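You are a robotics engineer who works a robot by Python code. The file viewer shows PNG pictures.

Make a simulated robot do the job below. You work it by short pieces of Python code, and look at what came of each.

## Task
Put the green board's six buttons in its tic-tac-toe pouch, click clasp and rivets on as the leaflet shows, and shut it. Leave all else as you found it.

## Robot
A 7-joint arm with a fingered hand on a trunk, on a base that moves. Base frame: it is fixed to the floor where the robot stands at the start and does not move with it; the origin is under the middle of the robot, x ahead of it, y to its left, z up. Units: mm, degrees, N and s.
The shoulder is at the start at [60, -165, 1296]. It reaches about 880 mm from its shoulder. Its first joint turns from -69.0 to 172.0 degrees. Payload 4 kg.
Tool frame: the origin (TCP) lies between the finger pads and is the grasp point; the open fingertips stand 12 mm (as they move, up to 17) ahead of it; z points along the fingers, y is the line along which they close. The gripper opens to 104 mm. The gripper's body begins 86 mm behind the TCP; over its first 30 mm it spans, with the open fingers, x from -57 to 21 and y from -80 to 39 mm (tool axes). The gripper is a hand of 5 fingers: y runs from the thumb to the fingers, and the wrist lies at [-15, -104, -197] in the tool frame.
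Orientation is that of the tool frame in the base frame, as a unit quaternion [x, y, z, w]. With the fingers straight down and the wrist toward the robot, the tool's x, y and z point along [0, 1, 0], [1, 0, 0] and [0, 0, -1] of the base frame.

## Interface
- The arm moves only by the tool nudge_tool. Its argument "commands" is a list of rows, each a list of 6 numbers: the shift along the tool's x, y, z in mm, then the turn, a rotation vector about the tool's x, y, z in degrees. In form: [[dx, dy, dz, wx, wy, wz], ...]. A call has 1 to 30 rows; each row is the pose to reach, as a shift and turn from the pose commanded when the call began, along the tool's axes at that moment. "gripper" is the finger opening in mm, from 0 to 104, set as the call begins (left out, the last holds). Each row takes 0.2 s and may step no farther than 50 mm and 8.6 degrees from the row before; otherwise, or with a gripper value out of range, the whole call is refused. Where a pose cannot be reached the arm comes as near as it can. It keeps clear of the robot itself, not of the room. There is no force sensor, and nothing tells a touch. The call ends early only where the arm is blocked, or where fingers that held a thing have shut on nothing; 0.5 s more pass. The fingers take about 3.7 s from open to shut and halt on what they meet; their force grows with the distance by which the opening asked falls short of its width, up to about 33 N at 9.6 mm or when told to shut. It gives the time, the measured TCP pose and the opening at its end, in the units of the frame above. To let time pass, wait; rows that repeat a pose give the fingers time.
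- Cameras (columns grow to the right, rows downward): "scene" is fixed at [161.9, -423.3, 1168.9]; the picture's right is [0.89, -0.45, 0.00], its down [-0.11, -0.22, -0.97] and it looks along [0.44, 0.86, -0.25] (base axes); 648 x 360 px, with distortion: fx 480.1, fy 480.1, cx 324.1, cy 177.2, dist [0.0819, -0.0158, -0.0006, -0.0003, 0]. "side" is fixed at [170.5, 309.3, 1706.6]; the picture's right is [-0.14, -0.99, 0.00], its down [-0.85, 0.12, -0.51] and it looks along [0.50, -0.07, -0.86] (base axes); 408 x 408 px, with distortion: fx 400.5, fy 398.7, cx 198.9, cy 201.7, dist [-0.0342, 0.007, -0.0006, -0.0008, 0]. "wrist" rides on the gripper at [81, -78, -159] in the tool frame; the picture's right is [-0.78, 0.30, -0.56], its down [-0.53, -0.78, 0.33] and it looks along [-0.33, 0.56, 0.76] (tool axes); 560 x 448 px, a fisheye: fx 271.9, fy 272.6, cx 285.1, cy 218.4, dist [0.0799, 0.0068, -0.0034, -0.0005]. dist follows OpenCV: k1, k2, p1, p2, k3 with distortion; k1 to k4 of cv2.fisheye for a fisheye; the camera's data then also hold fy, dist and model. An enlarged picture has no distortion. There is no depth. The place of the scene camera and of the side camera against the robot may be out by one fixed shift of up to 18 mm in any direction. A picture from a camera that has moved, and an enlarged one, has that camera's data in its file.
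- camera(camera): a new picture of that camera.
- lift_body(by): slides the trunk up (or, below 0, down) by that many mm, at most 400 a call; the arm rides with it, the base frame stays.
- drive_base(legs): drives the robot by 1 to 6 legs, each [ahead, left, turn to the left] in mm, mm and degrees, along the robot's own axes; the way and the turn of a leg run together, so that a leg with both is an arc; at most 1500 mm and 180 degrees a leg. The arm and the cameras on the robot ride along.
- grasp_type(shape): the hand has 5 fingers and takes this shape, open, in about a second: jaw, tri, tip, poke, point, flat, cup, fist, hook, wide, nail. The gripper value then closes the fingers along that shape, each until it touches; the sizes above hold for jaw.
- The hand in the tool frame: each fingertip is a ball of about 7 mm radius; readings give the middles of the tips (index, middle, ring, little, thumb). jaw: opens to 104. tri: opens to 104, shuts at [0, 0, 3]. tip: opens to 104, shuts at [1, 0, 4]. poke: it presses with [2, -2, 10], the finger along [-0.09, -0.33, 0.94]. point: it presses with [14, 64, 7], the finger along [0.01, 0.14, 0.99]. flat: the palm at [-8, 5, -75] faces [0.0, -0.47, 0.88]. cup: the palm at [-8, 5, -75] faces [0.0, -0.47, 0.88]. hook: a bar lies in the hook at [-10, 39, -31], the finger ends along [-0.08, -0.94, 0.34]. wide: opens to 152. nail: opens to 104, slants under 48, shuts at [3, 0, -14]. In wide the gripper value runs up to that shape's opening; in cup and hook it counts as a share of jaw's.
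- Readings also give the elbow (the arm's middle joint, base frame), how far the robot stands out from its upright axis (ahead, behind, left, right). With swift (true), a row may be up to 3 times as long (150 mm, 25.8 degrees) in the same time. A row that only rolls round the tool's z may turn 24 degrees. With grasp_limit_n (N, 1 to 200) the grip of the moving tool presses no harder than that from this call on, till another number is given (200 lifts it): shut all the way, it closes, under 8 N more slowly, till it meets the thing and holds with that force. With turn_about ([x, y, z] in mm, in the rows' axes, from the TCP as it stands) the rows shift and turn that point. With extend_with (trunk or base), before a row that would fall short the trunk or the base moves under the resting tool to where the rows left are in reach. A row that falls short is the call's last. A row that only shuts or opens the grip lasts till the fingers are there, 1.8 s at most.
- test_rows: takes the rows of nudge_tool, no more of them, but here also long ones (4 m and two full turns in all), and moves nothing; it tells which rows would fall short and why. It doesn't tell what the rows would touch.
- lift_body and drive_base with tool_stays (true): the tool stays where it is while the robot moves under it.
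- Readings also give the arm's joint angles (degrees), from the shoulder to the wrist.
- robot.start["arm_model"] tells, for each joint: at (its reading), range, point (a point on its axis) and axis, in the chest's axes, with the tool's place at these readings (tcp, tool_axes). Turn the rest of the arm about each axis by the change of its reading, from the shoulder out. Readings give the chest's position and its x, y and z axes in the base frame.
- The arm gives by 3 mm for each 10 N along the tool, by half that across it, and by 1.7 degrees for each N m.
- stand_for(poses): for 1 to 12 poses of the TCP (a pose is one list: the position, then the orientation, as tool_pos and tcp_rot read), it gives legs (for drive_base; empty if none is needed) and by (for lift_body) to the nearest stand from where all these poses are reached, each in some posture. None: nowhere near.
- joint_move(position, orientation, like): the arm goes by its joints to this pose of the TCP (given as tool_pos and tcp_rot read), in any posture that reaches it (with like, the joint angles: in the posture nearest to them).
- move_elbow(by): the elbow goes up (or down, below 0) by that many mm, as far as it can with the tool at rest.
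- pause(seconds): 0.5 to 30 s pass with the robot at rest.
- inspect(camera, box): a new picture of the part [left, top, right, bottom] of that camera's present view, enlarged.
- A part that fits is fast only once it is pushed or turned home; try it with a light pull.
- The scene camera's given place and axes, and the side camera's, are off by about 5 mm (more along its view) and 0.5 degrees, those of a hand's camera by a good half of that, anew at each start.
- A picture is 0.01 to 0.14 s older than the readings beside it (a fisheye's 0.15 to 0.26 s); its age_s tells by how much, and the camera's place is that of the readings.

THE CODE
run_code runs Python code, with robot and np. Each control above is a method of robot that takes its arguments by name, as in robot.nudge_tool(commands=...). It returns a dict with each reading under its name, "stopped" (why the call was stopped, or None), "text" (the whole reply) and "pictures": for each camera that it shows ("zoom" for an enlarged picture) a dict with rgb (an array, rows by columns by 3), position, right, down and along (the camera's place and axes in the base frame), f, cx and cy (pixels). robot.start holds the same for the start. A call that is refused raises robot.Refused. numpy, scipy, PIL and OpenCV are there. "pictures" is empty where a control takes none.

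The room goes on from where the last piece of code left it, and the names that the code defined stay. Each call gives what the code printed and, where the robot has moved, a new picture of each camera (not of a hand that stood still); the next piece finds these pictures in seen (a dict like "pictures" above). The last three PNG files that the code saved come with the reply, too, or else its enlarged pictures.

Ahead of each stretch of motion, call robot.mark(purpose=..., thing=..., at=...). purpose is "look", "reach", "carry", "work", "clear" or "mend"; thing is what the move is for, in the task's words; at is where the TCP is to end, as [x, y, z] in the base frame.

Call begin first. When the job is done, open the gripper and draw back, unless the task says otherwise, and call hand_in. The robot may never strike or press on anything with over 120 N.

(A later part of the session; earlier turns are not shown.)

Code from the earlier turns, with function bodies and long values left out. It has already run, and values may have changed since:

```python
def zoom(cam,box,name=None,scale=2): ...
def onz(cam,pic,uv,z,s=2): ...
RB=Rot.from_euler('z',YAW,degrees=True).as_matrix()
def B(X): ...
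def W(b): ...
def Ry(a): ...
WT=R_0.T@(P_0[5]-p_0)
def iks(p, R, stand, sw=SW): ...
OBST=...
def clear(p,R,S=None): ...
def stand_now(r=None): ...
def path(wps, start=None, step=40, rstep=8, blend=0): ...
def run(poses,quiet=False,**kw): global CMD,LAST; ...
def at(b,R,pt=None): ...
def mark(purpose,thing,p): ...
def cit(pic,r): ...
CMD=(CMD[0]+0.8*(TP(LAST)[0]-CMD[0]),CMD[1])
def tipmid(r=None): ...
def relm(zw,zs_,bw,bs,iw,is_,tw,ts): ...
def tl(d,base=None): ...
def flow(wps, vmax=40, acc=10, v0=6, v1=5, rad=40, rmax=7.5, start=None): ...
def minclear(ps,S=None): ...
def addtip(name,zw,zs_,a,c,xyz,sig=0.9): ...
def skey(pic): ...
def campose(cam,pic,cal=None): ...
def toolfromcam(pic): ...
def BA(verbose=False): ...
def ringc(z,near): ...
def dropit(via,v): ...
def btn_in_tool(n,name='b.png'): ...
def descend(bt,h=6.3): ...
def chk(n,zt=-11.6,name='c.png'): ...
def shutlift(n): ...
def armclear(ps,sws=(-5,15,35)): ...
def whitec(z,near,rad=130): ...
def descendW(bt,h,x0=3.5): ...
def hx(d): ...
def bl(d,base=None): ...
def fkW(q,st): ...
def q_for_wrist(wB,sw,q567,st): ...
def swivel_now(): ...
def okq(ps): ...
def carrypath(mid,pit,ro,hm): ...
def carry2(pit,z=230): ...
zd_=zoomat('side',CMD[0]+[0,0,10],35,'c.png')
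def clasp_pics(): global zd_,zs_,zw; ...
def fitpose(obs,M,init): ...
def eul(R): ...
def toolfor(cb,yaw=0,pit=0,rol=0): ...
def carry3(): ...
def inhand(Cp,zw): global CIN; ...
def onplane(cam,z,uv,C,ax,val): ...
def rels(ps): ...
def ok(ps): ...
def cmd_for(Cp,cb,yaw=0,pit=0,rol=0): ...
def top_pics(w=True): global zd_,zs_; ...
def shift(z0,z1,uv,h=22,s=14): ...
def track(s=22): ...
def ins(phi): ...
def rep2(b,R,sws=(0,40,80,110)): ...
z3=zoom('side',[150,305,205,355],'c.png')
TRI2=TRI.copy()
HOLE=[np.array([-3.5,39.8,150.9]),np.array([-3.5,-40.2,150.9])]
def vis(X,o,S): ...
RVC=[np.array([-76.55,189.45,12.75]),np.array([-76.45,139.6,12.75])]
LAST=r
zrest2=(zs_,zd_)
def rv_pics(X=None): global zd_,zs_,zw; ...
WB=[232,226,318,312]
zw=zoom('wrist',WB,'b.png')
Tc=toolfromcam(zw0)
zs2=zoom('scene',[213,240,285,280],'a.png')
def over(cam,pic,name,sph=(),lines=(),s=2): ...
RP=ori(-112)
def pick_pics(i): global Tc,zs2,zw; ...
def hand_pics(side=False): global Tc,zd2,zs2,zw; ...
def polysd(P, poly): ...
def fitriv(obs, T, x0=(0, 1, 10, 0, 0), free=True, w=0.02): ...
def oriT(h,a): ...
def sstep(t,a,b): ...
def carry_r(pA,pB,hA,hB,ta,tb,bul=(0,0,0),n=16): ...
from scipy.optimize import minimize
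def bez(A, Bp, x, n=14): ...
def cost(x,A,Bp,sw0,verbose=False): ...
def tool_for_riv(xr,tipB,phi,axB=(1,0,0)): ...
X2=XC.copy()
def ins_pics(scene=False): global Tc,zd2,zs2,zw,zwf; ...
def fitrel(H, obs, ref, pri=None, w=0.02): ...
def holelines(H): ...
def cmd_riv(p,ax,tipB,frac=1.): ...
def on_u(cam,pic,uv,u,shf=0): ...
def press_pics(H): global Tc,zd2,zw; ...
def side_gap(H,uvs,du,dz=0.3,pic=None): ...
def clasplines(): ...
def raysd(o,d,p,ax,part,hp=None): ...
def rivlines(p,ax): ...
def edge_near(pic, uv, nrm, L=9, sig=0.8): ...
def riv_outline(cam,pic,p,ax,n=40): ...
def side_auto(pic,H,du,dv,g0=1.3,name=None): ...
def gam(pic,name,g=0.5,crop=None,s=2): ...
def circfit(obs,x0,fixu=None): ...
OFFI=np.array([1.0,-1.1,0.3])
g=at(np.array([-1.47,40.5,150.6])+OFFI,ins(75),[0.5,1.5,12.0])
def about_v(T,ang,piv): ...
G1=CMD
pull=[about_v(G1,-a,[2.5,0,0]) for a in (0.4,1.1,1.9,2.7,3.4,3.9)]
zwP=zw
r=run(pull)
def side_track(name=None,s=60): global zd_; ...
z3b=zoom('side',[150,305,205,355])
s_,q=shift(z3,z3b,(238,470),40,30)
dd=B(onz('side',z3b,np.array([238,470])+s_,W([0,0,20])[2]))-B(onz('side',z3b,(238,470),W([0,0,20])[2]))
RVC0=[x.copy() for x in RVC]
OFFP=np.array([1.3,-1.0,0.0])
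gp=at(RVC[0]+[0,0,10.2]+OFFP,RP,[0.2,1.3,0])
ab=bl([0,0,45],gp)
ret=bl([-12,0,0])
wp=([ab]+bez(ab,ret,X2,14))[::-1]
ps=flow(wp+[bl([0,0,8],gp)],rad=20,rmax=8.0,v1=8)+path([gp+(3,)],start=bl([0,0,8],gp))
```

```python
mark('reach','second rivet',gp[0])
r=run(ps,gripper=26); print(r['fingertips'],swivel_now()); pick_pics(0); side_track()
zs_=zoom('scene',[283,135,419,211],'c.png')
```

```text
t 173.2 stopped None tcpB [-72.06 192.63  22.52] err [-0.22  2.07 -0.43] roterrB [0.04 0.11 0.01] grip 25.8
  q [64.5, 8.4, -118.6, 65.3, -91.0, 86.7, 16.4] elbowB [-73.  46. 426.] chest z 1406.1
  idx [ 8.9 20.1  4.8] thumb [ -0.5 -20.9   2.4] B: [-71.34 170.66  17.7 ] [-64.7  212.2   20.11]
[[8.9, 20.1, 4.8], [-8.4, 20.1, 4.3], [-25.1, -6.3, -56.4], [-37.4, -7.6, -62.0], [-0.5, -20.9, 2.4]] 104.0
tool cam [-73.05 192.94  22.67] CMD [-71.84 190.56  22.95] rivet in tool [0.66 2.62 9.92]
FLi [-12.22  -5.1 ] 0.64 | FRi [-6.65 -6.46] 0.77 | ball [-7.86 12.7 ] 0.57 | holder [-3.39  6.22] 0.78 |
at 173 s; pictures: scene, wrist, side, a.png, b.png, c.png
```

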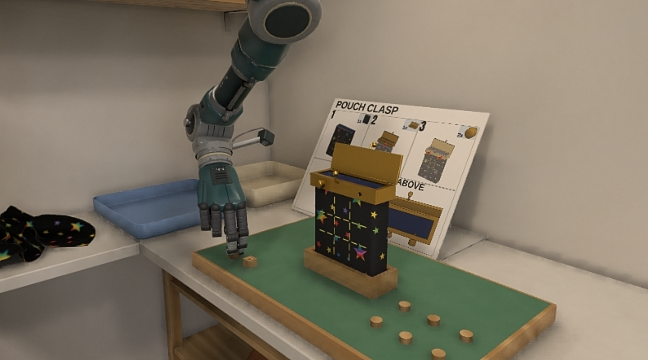

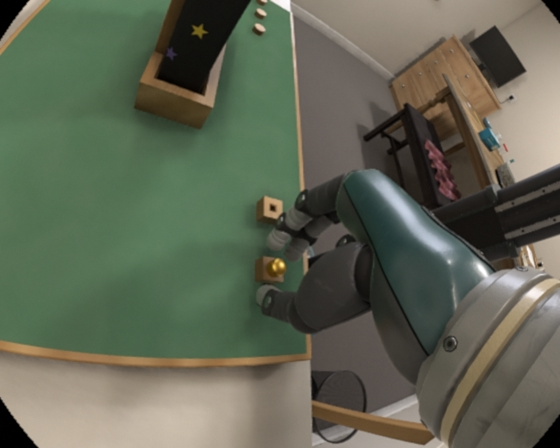

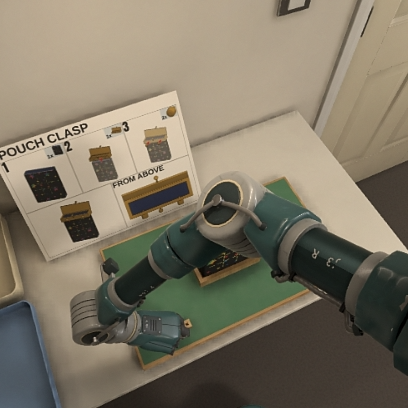

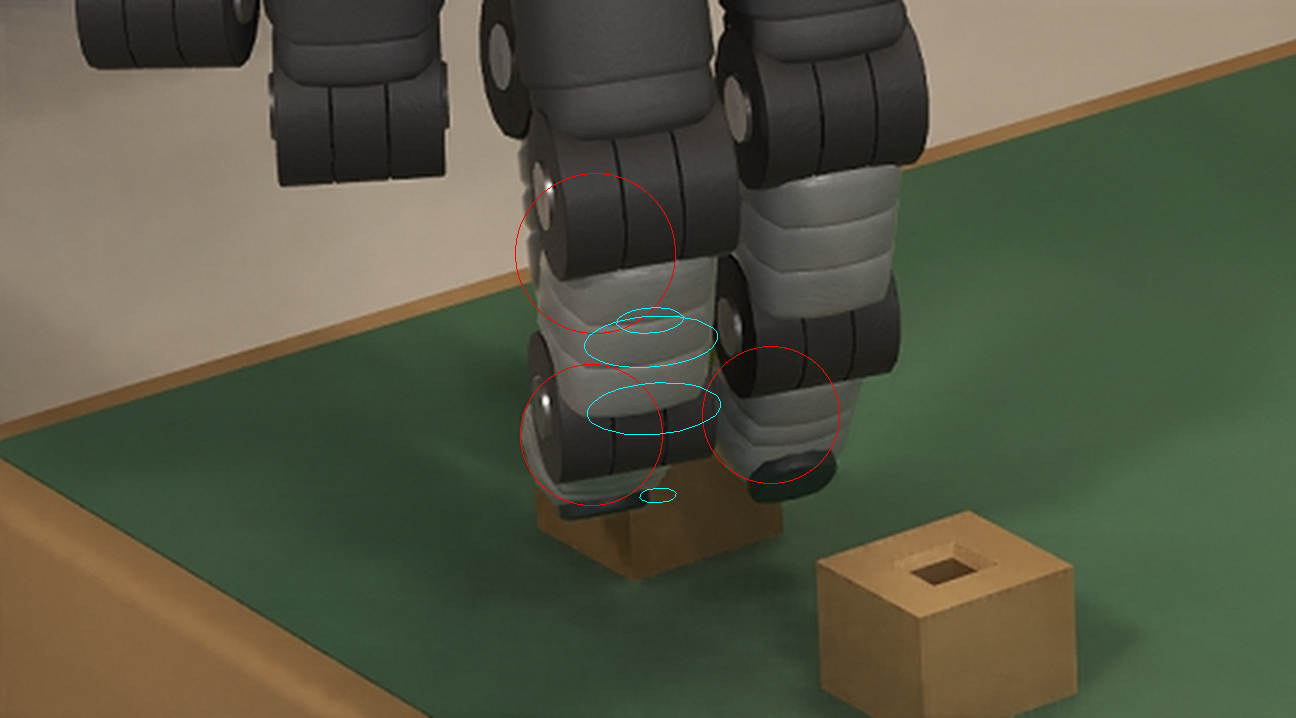

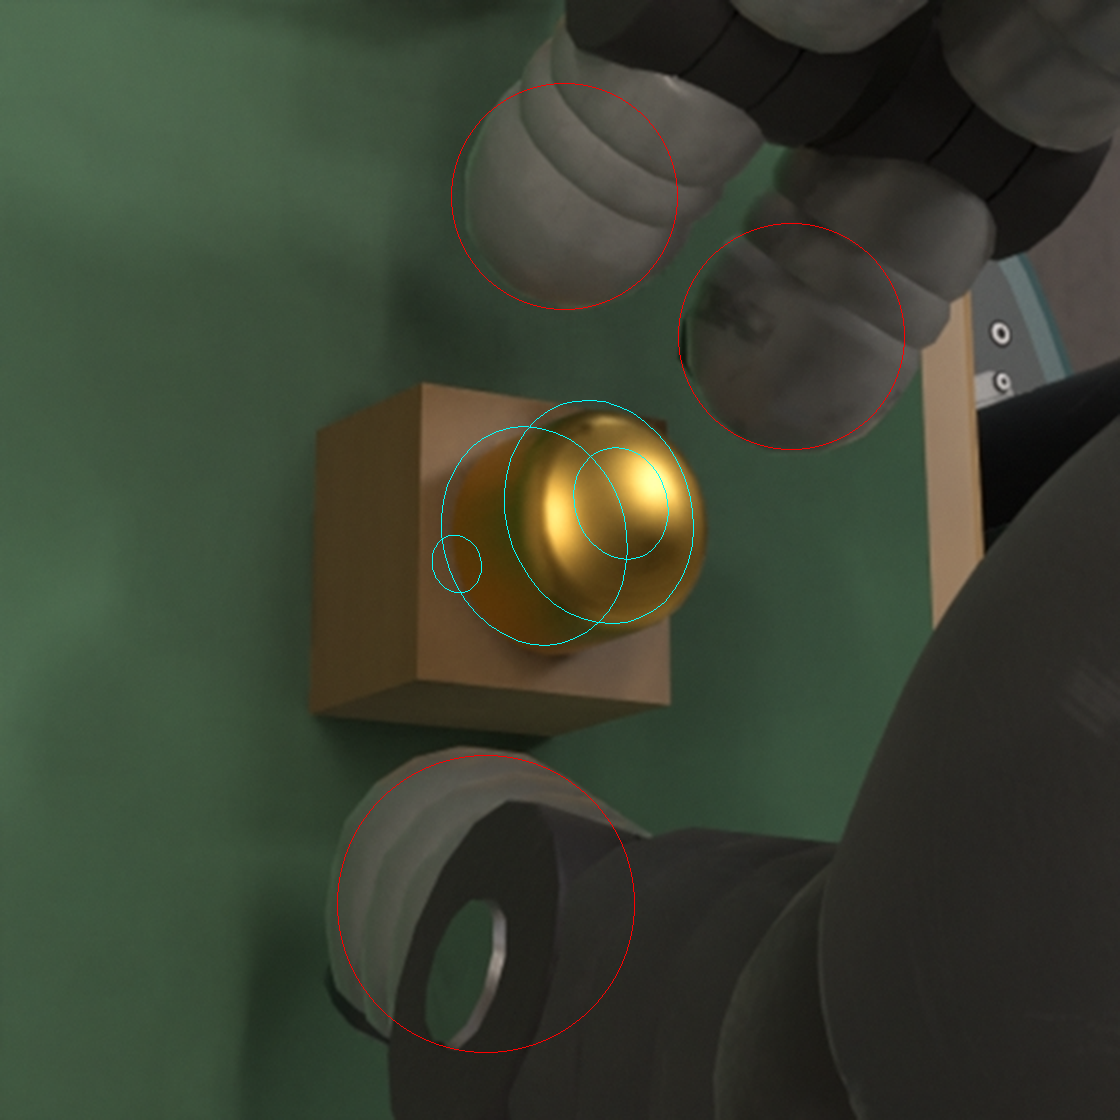

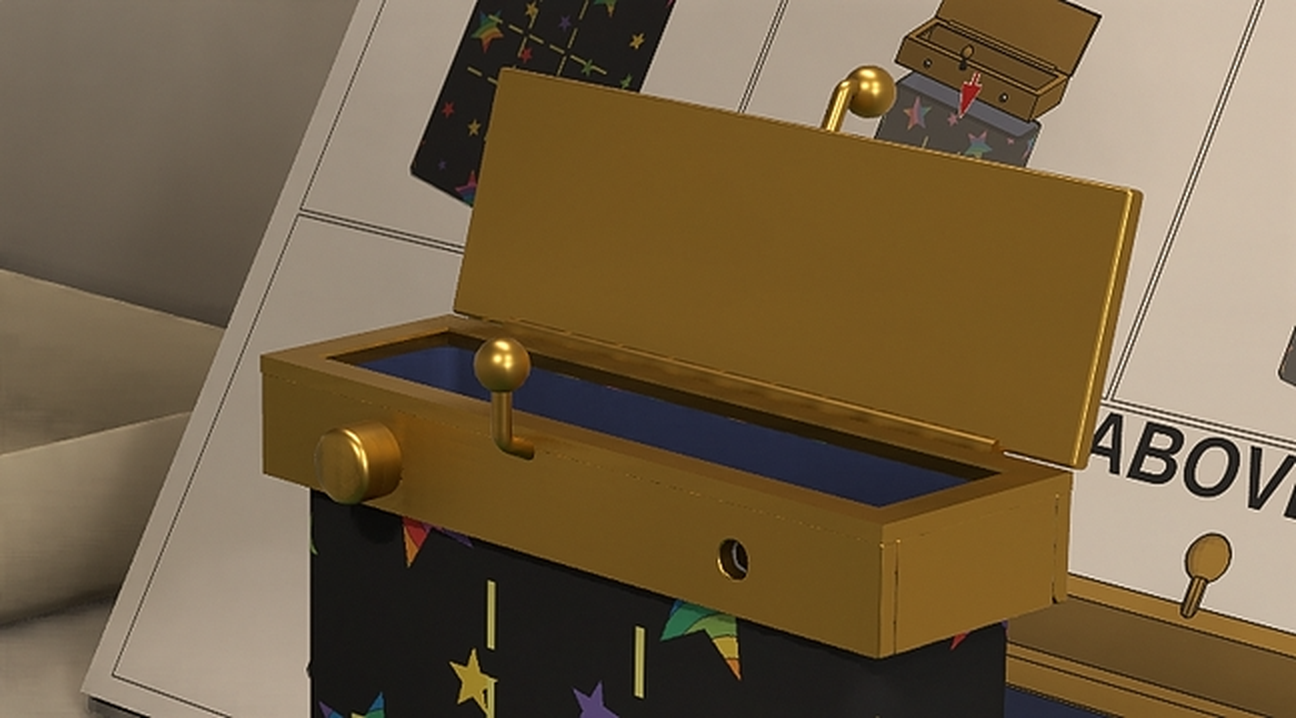

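```python
zrest3_s=zs_
r=run([tl([-0.4,0.6,0])],gripper=0,grasp_limit_n=7.5); print(r['fingertips']); zoom('wrist',WB,'c.png')
mark('carry','second rivet',W(HOLE[1]+[-24,0,0]))
r=run(path([bl([0,0,3]),bl([0,0,8]),bl([0,0,15]),bl([0,0,24]),bl([0,0,34]),bl([0,0,42])])); print(r['fingertips']); hand_pics()
```

```text
t 174.7 stopped None tcpB [-72.42 192.11  21.72] err [ 0.02  1.96 -1.23] roterrB [0.   0.   0.01] grip 7.0
  q [64.5, 8.5, -118.6, 65.4, -91.0, 86.7, 16.5] elbowB [-73.  46. 426.] chest z 1406.2
  idx [8.4 9.2 3.7] thumb [ 0.9 -9.6  2.6] B: [-68.08 180.44  18.02] [-67.99 200.68  19.12]
[[8.4, 9.2, 3.7], [-8.8, 15.3, 4.3], [-25.1, -6.8, -59.9], [-35.7, -8.1, -66.5], [0.9, -9.6, 2.6]]
t 176.4 stopped None tcpB [-74.87 190.55  65.72] err [-2.43  0.39  0.77] roterrB [ 0.11 -0.04  0.01] grip 7.4
  q [69.1, 11.9, -117.4, 74.3, -89.6, 89.4, 20.3] elbowB [-58.  30. 451.] chest z 1406.1
  idx [8.4 8.6 3.7] thumb [ 0.5 -8.   1.7] B: [-70.3  179.44  62.  ] [-71.41 197.78  64.03]
[[8.4, 8.6, 3.7], [-8.0, 12.8, 4.4], [-24.7, -4.5, -64.8], [-36.9, -6.2, -70.1], [0.5, -8.0, 1.7]]
tool cam [-74.43 191.31  64.18] CMD [-72.44 190.16  64.95]
at 176 s; pictures: scene, wrist, side, c.png, b.png, a.png
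```

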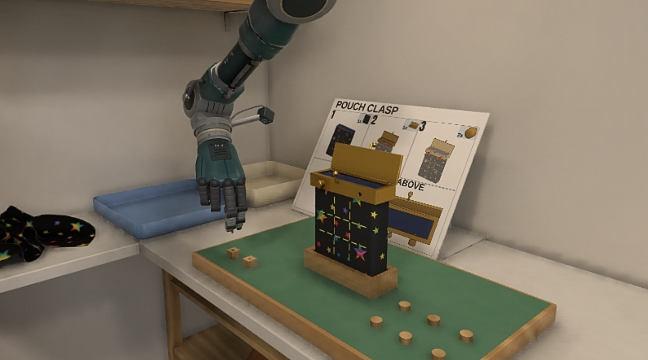

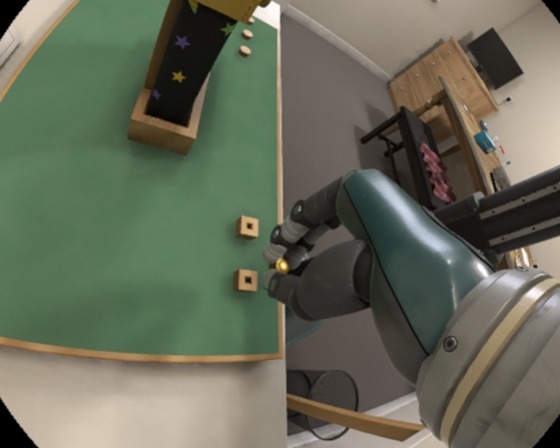

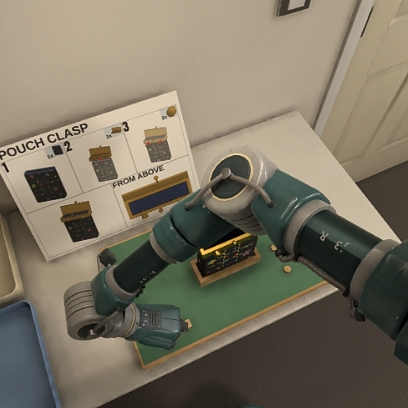

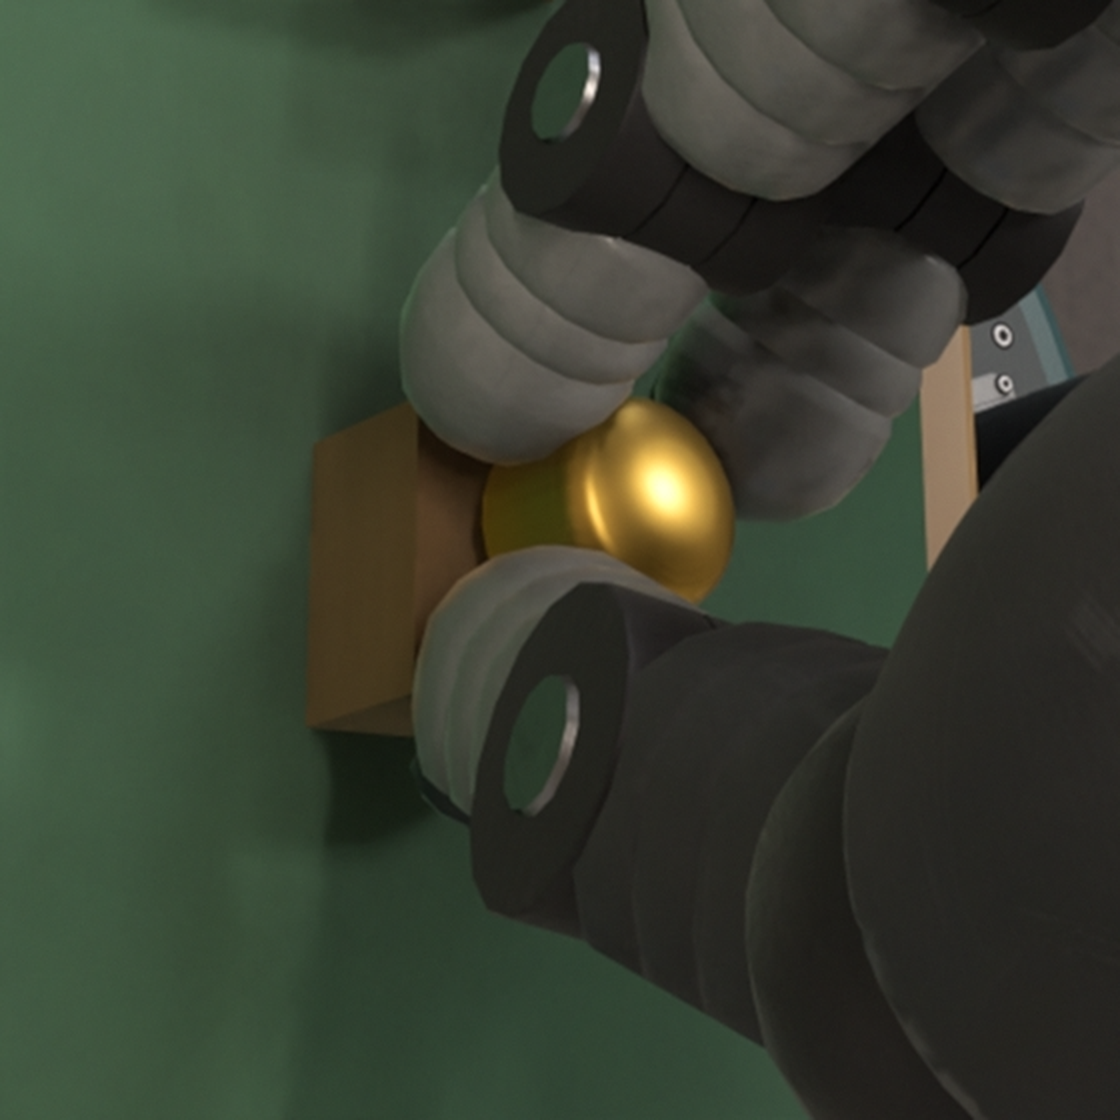

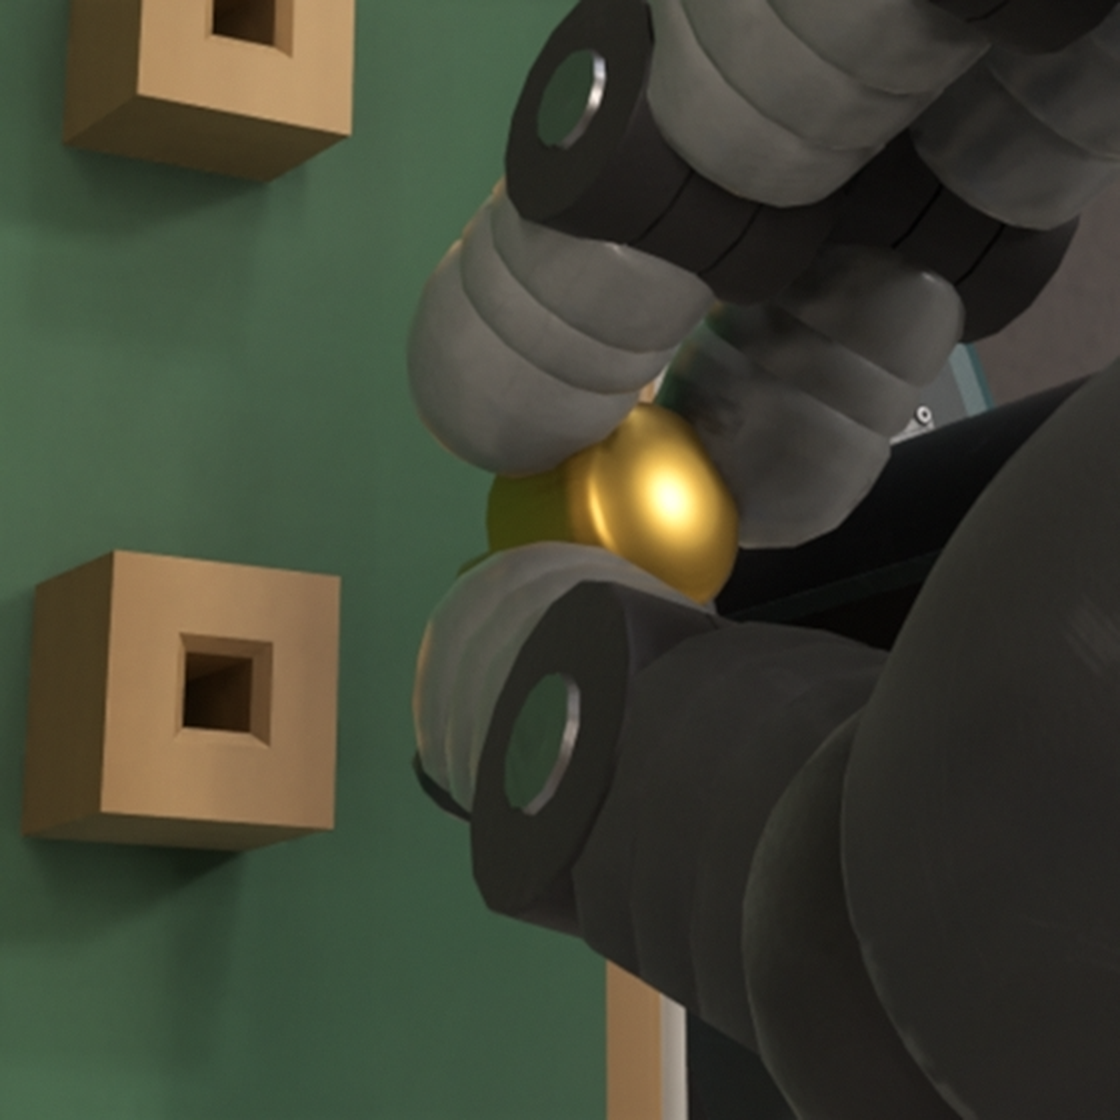

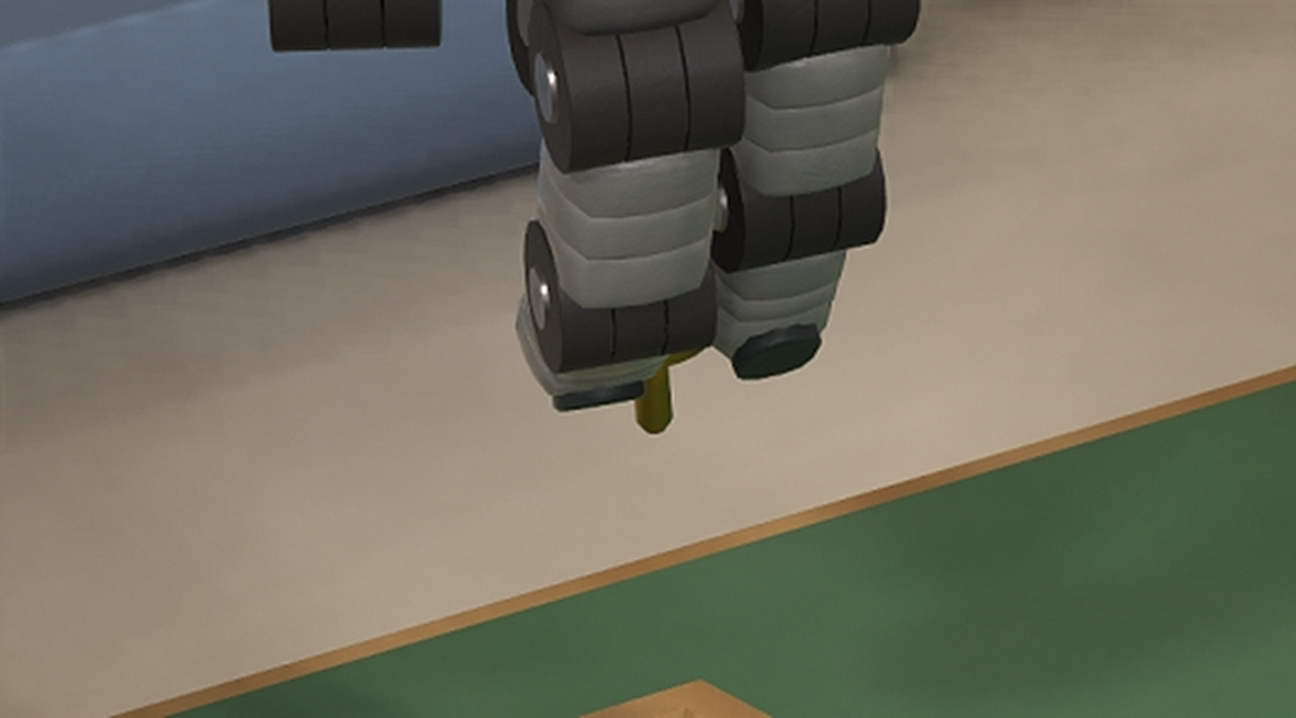

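```python
xr,pr,ar=fitriv([('scene',zs2,'s',[(635,405),(636,418),(669,370),(672,415),(654,434)]),('scene',zs2,'h',[(672,361),(690,356),(706,347)]),
 ('wrist',zw,'h',[(486,518),(490,487),(490,548),(645,403),(680,416),(715,465),(737,512),(737,555),(724,587),(711,601)]),('wrist',zw,'s',[(458,573),(470,561),(484,555)])],Tc,x0=(-1,2,8,0,-5))
over('wrist',zw,'b.png',(),[L-xr[5:] for L in rivlines(pr,ar)]); over('scene',zs2,'a.png',[(Tc[0]+xr[5:]+Tc[1]@np.array(LAST['fingertips'][j]),7) for j in (0,1)],rivlines(pr,ar))
```

```text
rivet in tool [-1.18  2.61  8.53  2.7  -7.21] shift B [ 1.13 -0.96 -0.64] res [-0.02 -0.02 -0.01 -0.04  0.01 -0.06  0.01  0.05 -0.08  0.   -0.15  0.11  0.12 -0.33 -0.03  0.07  0.1  -0.03  0.09 -0.02 -0.05]
underside B [-75.39 188.38  55.01] tip B [-74.46 189.42  44.71] axis B [ 0.09  0.1  -0.99]
at 176 s; pictures: b.png, a.png
```

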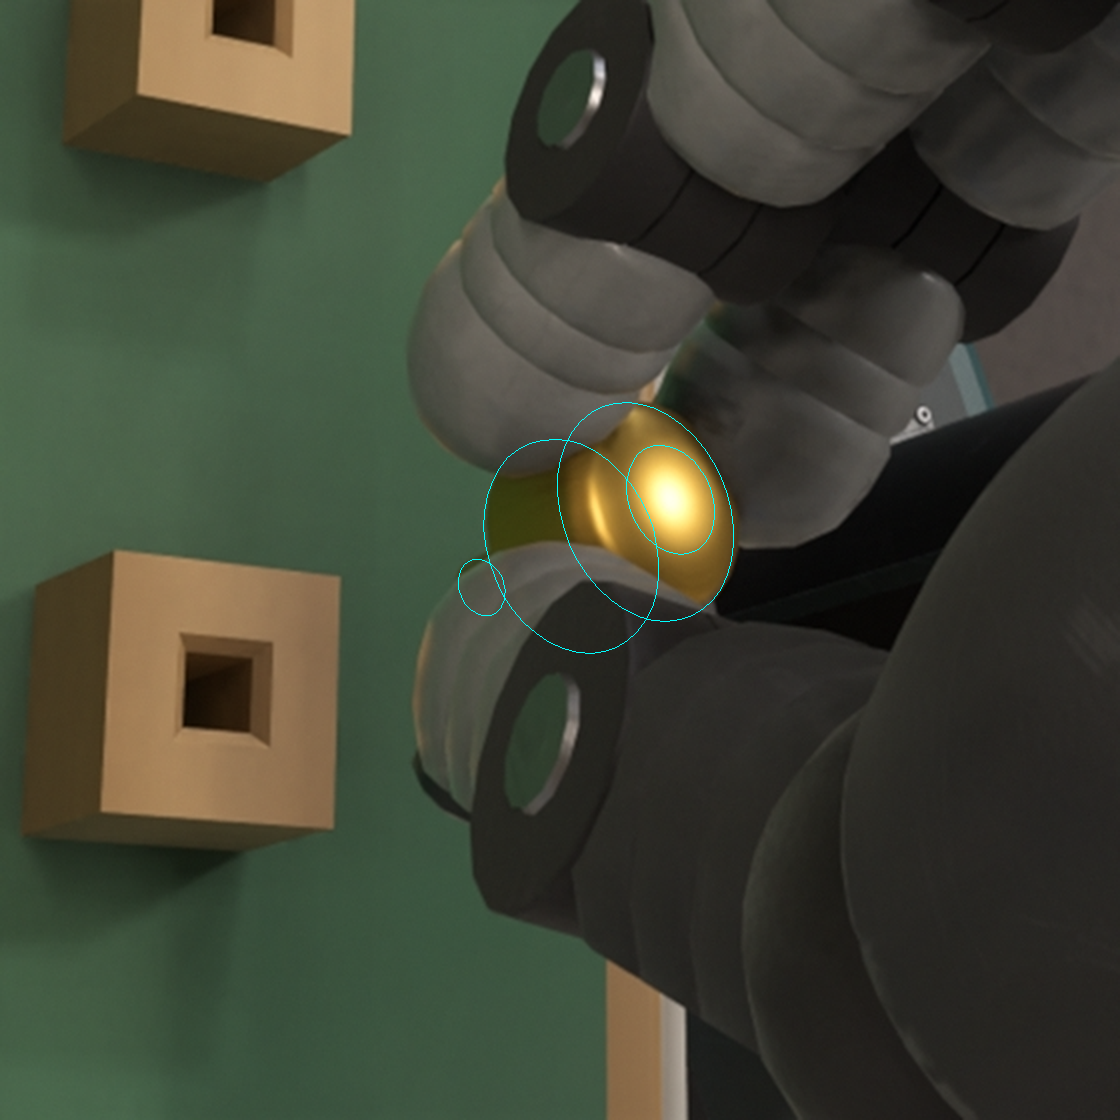

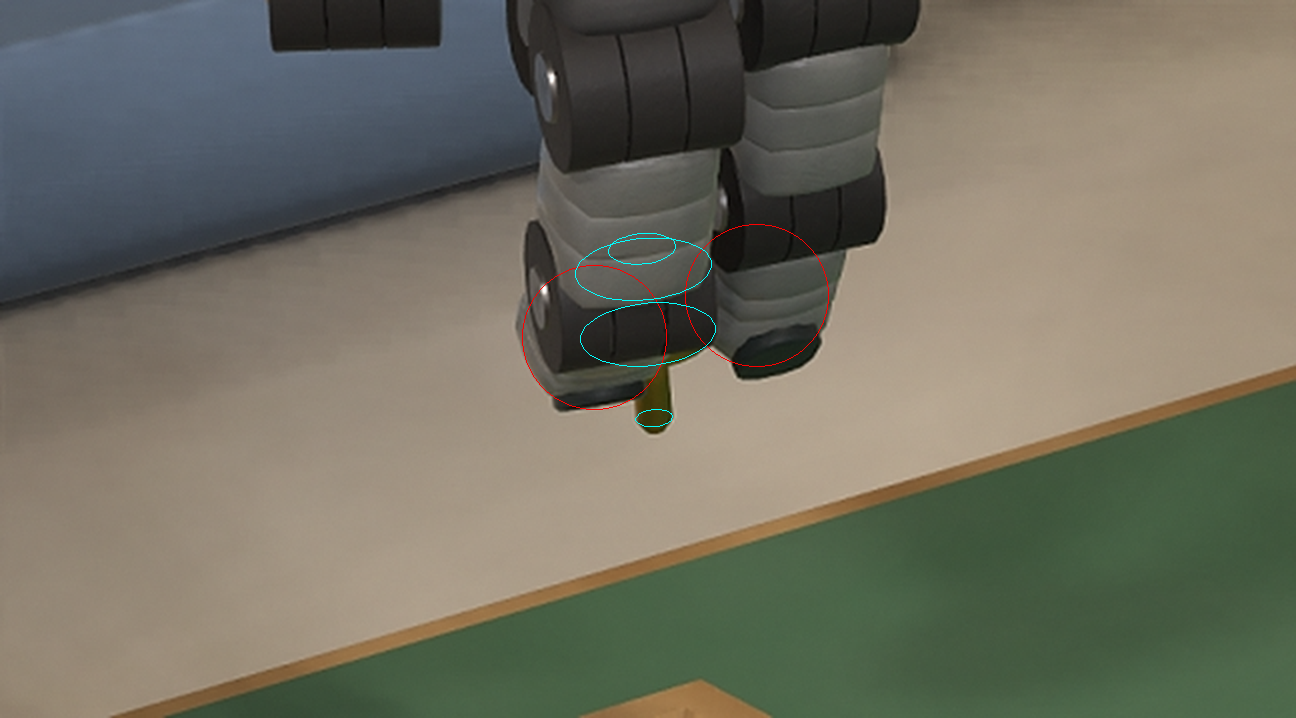

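```python
OBST['clasp']=([-2,-71,141],[45,72,163]); OBST['lid']=([38,-71,160],[61,72,205]); OBST['ball']=([-12,0,158],[0,10,179]); OBST['lball']=([58,-10,200],[75,0,215]); OBST['riv']=([-12,33,144],[0,47,158])
H2=HOLE[1]+[4.0,0.4,-0.2]; st=stand_now()
pre=tool_for_riv([-1.2,2.6,8.4,2.7,-7.2],H2+[-7,0,0]+OFFI,75); A=CMD
def cost2(x):
    c=cost(x,A,pre,swv)
    for p,R in bez(A,pre,x,12)[:9]:
        d=clear(p,R,TRI2); c+=0.02*max(0,45-min(v for k,v in d.items() if k not in('rv1','rv2')))**2
        Q,_=iks(p,R,st,np.radians([105.])); c+=0.02*max(0,28-Q[0][0][5])**2
    return c
swv=swivel_now(); s=minimize(cost2,X2,method='L-BFGS-B',options=dict(maxiter=25,eps=0.05)); X3=s.x; print(s.fun,X3)
wp=bez(A,pre,X3,14)
for p,R in wp[::2]+wp[-1:]: print(B(p).round(0),'z',(RB.T@R[:,2]).round(2),'wrist',B(p+R@WT).round(0),'cam',B(p+R@[81,-78,-159]).round(0),'elbow',B(iks(p,R,st,np.radians([100.]))[1][0]).round(0))
ps=flow(wp,rad=20,rmax=7.8); TRI3=np.vstack([TRI2,[0,1,17,3]])
print(len(ps),{k:v for k,v in minclear(ps[:-5],TRI3).items() if v<70},{k:v for k,v in minclear(ps[-5:],TRI3).items() if v<70},armclear(ps,(50,75,100)),ok(ps),max(np.linalg.norm(r[3:]) for r in rels(ps)))
for sw in (80,105): print(' '.join('%d/%d'%tuple(iks(p,R,stand_now(),np.radians([sw]))[0][0][0][4:6]) for p,R in ps))
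```

```text
32.56553716170043 [ -8.83  -1.29  21.89 -14.78  -2.15   3.81  -4.09  -8.65   8.84  -2.01  -2.59  11.29]
[-78. 172.  91.] z [-0.02  0.16 -0.99] wrist [-32. 236. 301.] cam [ 35. 170. 250.] elbow [-43. -40. 463.]
[-88. 136. 128.] z [ 0.04  0.46 -0.88] wrist [-23. 113. 341.] cam [ 19.  49. 267.] elbow [ -66. -169.  488.]
[-93. 101. 148.] z [ 0.19  0.69 -0.7 ] wrist [-43.  -7. 338.] cam [-21. -52. 244.] elbow [-144. -273.  484.]
[-92.  67. 155.] z [ 0.41  0.78 -0.46] wrist [ -84. -103.  300.] cam [ -72. -123.  196.] elbow [-247. -328.  460.]
[-85.  33. 154.] z [ 0.64  0.73 -0.23] wrist [-133. -166.  243.] cam [-122. -157.  137.] elbow [-336. -333.  426.]
[-68.   1. 150.] z [ 0.84  0.54 -0.05] wrist [-177. -192.  183.] cam [-159. -158.   84.] elbow [-389. -313.  390.]
[-42. -29. 148.] z [0.96 0.27 0.06] wrist [-203. -183.  136.] cam [-172. -134.   47.] elbow [-404. -290.  362.]
[-24. -44. 149.] z [0.99 0.11 0.08] wrist [-207. -170.  121.] cam [-168. -115.   38.] elbow [-396. -284.  353.]
26 {'pouch': 39.5, 'rv1': 23.2, 'rv2': 40.2, 'clasp': 37.5, 'lid': 43.9, 'ball': 29.2, 'lball': 47.1, 'riv': 44.2} {'pouch': 4.1, 'rest': 46.0, 'clasp': 2.1, 'lid': 43.2, 'ball': 24.6, 'riv': 48.8} {'pouch': 116, 'holder': 183, 'rv1': 203, 'rv2': 212, 'rest': 166, 'clasp': 111, 'lid': 101, 'ball': 108, 'lball': 107, 'riv': 126, 'leaf': 318, 'table': 69} True 170.83588776285822
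-108/103 -106/102 -104/100 -102/96 -99/92 -98/87 -96/83 -95/78 -93/73 -91/69 -88/65 -85/61 -81/58 -76/55 -70/54 -64/53 -57/53 -50/53 -43/53 -36/53 -28/54 -20/53 -11/53 -5/53 -1/53 0/53
-88/88 -87/86 -86/83 -84/78 -83/73 -82/68 -81/63 -80/57 -78/52 -76/48 -73/43 -68/40 -61/38 -54/36 -45/36 -36/37 -28/39 -20/41 -12/44 -5/46 2/49 10/52 18/54 24/56 28/57 29/58
at 176 s; pictures: scene, wrist, side
```

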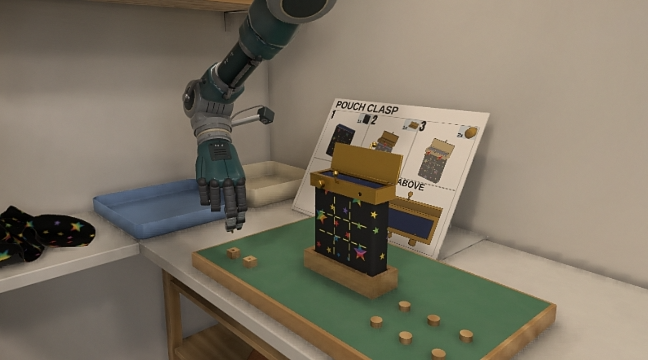

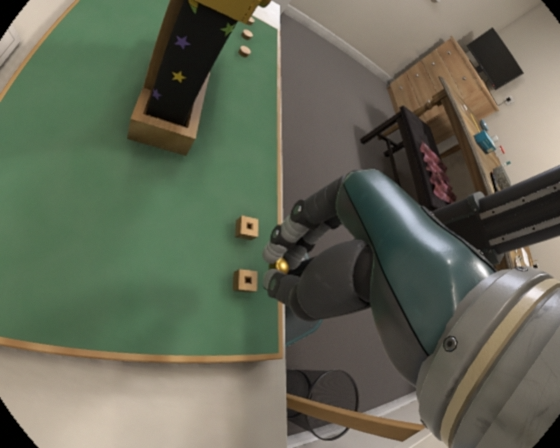

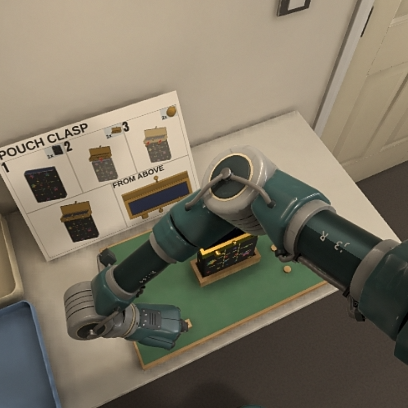

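```python
mark('carry','second rivet',pre[0])
pre0=bl([-4,0,0],pre); ps=flow(bez(CMD,pre0,X3,14),rad=20,rmax=7.8,v1=7)+path([pre+(2,)],start=pre0)
r=run(ps); print(r['fingertips'],swivel_now()); side_track(); ins_pics(True)
```

```text
t 182.3 stopped None tcpB [-24.09 -42.36 149.32] err [-0.25  1.63  0.78] roterrB [ 0.28 -0.05 -0.21] grip 7.8
  q [-4.0, 62.3, -67.4, 88.3, 61.8, 75.2, -96.0] elbowB [-268. -305.  406.] chest z 1406.0
  idx [9.6 7.8 3.2] thumb [-0.4 -8.2  1.7] B: [-21.41 -32.   142.34] [-21.43 -50.15 147.72]
[[9.6, 7.8, 3.2], [-10.2, 13.5, 2.7], [-25.0, -4.6, -65.7], [-37.7, -5.2, -70.8], [-0.4, -8.2, 1.7]] 138.0
FLi [3.47 0.25] 1.0 | FRi [3.71 0.23] 0.99 | ball [3.59 0.2 ] 0.97 | holder [2.09 0.65] 0.88 | 
tool cam [-24.05 -43.07 148.02] CMD [-23.84 -43.99 148.53]
at 182 s; pictures: scene, wrist, side, b.png, c.png, a.png
```

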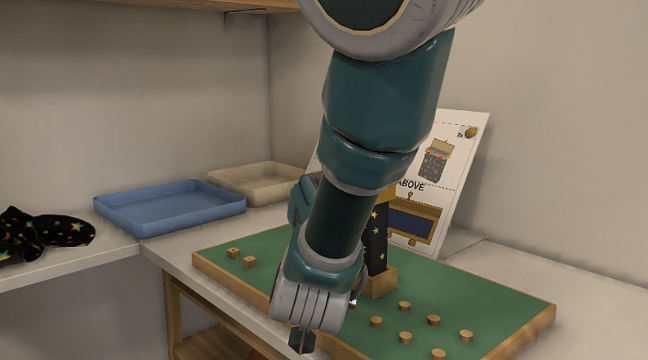

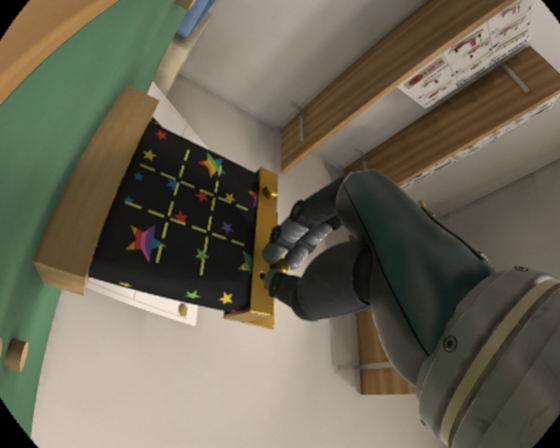

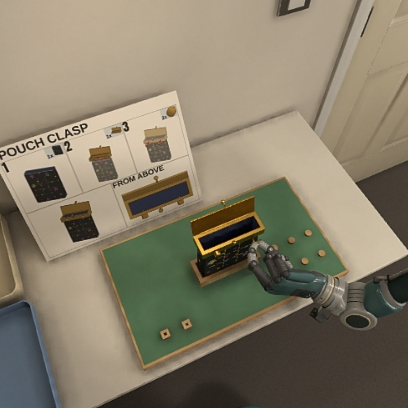

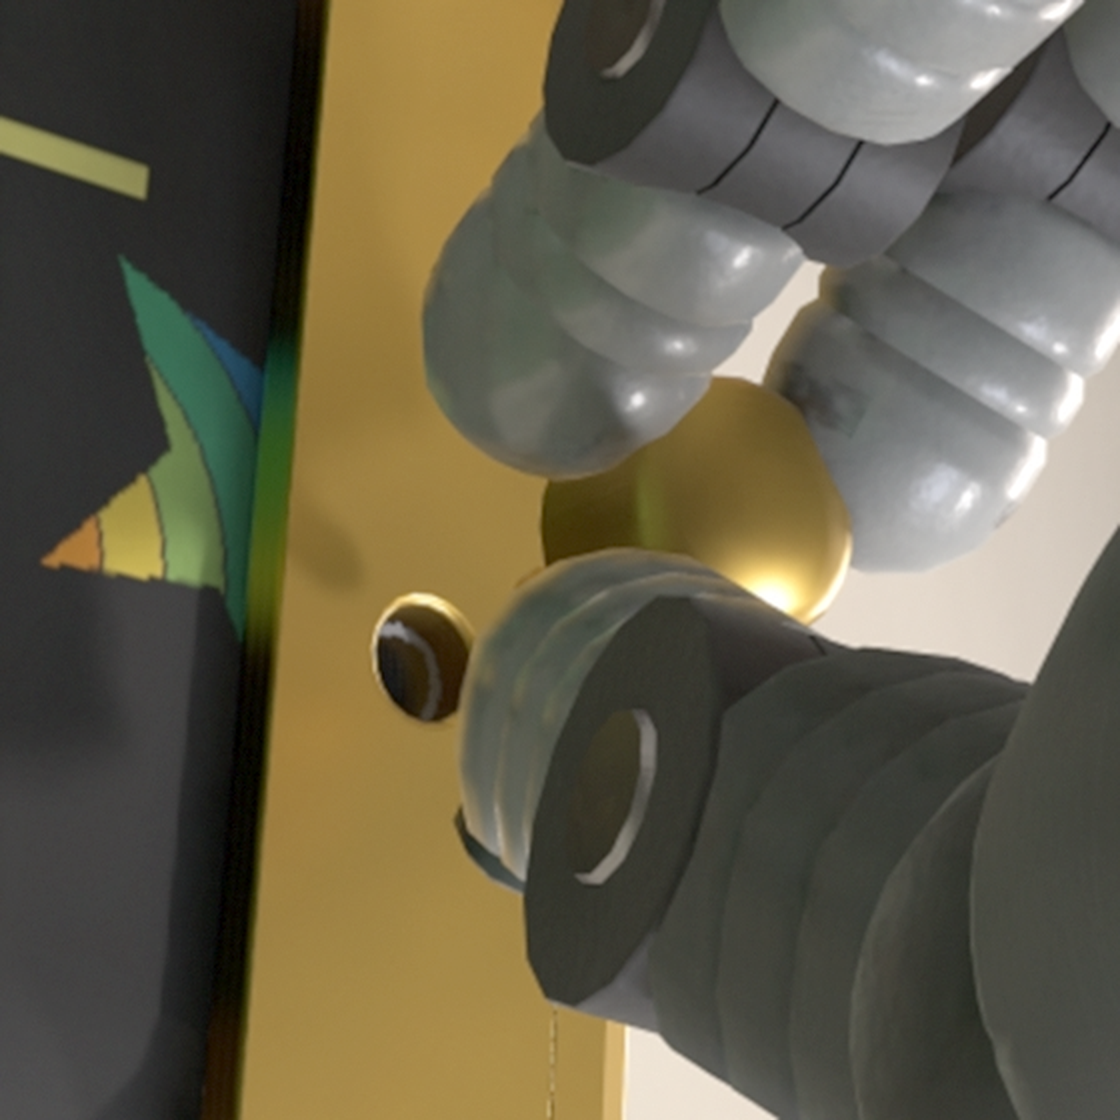

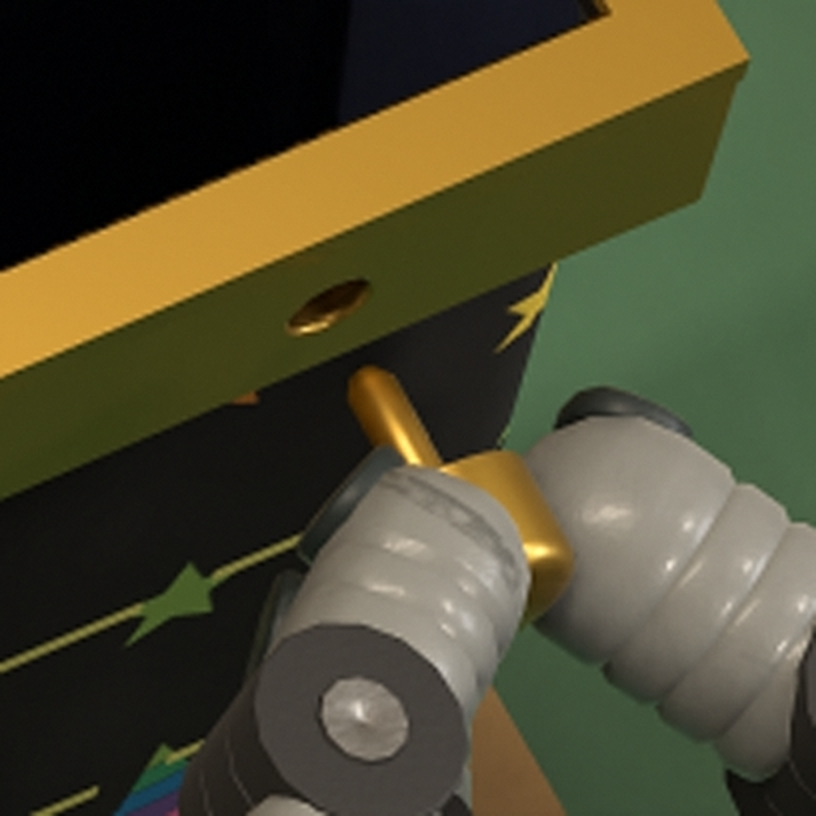

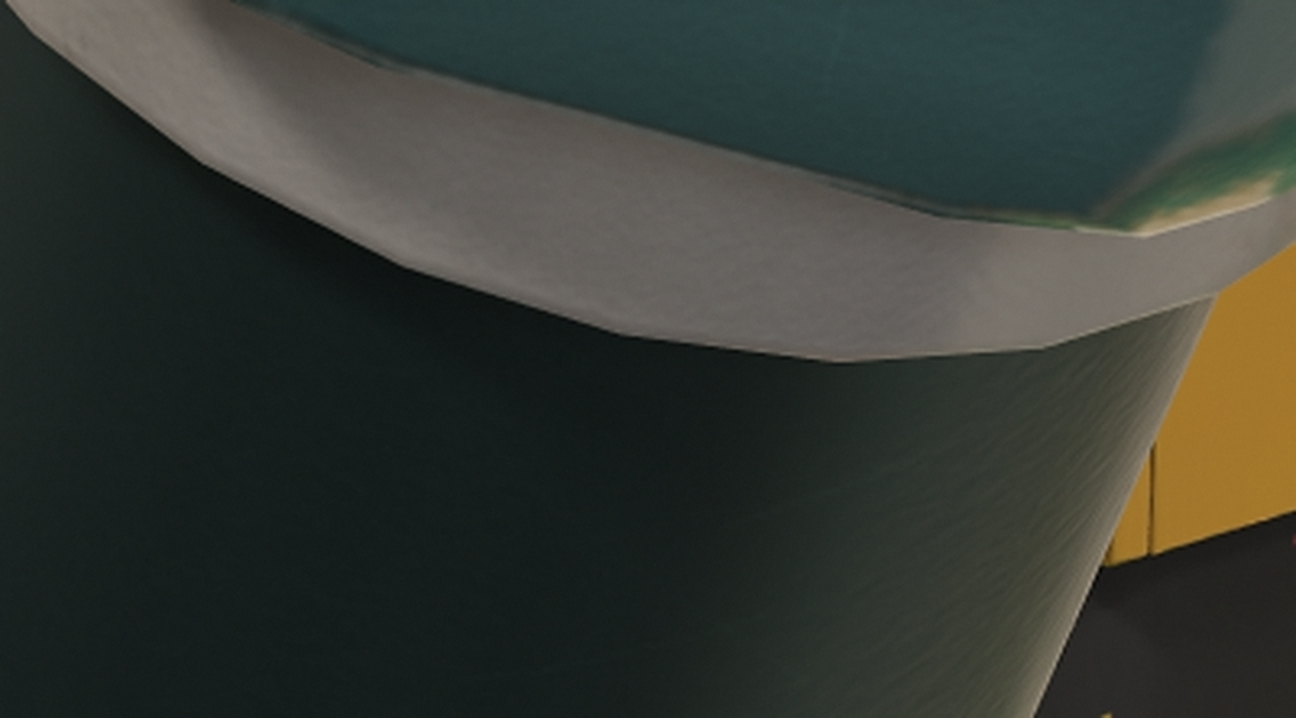

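```python
H2=HOLE[1]+[3.6,0.2,-0.1]
WH=[(541,520),(547,483),(546,562),(715,378),(755,383),(798,410),(851,535),(843,585),(817,621)]; WS=[(517,589),(528,577),(541,569)]
SS=[(347,395),(372,444),(397,381),(440,458),(364,368)]; SHd=[(470,456),(500,450),(523,462),(548,508),(573,560),(563,593),(535,621)]
pr,ar,sh=fitrel(H2,[('wrist',zw,'h',WH),('wrist',zw,'s',WS),('side',zd2,'s',SS),('side',zd2,'h',SHd)],dict(wrist=(zw,(423,659)),side=(zd2,(328,308))))
STARR=on_u('wrist',zw,(120,255),H2[0]+3.5,sh['wrist']); print(STARR-H2); zw_p2,zd_p2=zw,zd2
over('wrist',zw,'b.png',(),[L-sh['wrist'] for L in rivlines(pr,ar)+holelines(H2)]); over('side',zd2,'c.png',(),[L-sh['side'] for L in rivlines(pr,ar)+holelines(H2)])
```

```text
wrist cam shift [-0.82  0.64  0.83]
side cam shift [ 0.27 -0.15  0.15]
res [ 0.03  0.09 -0.03  0.06  0.17  0.09 -0.08  0.04 -0.11 -0.12  0.03  0.09  0.08 -0.07  0.02  0.08  0.04  0.04  0.13  0.06  0.05  0.07  0.01  0.1 ]
underside-hole [-16.43   1.19   1.85] tip-hole [-6.04  0.87  1.9 ] tilt left/up deg [-1.77  0.24]
in tool [-2.28  3.43  9.14] [ 2.13 -8.59]
[  3.5   18.17 -17.69]
at 182 s; pictures: b.png, c.png
```

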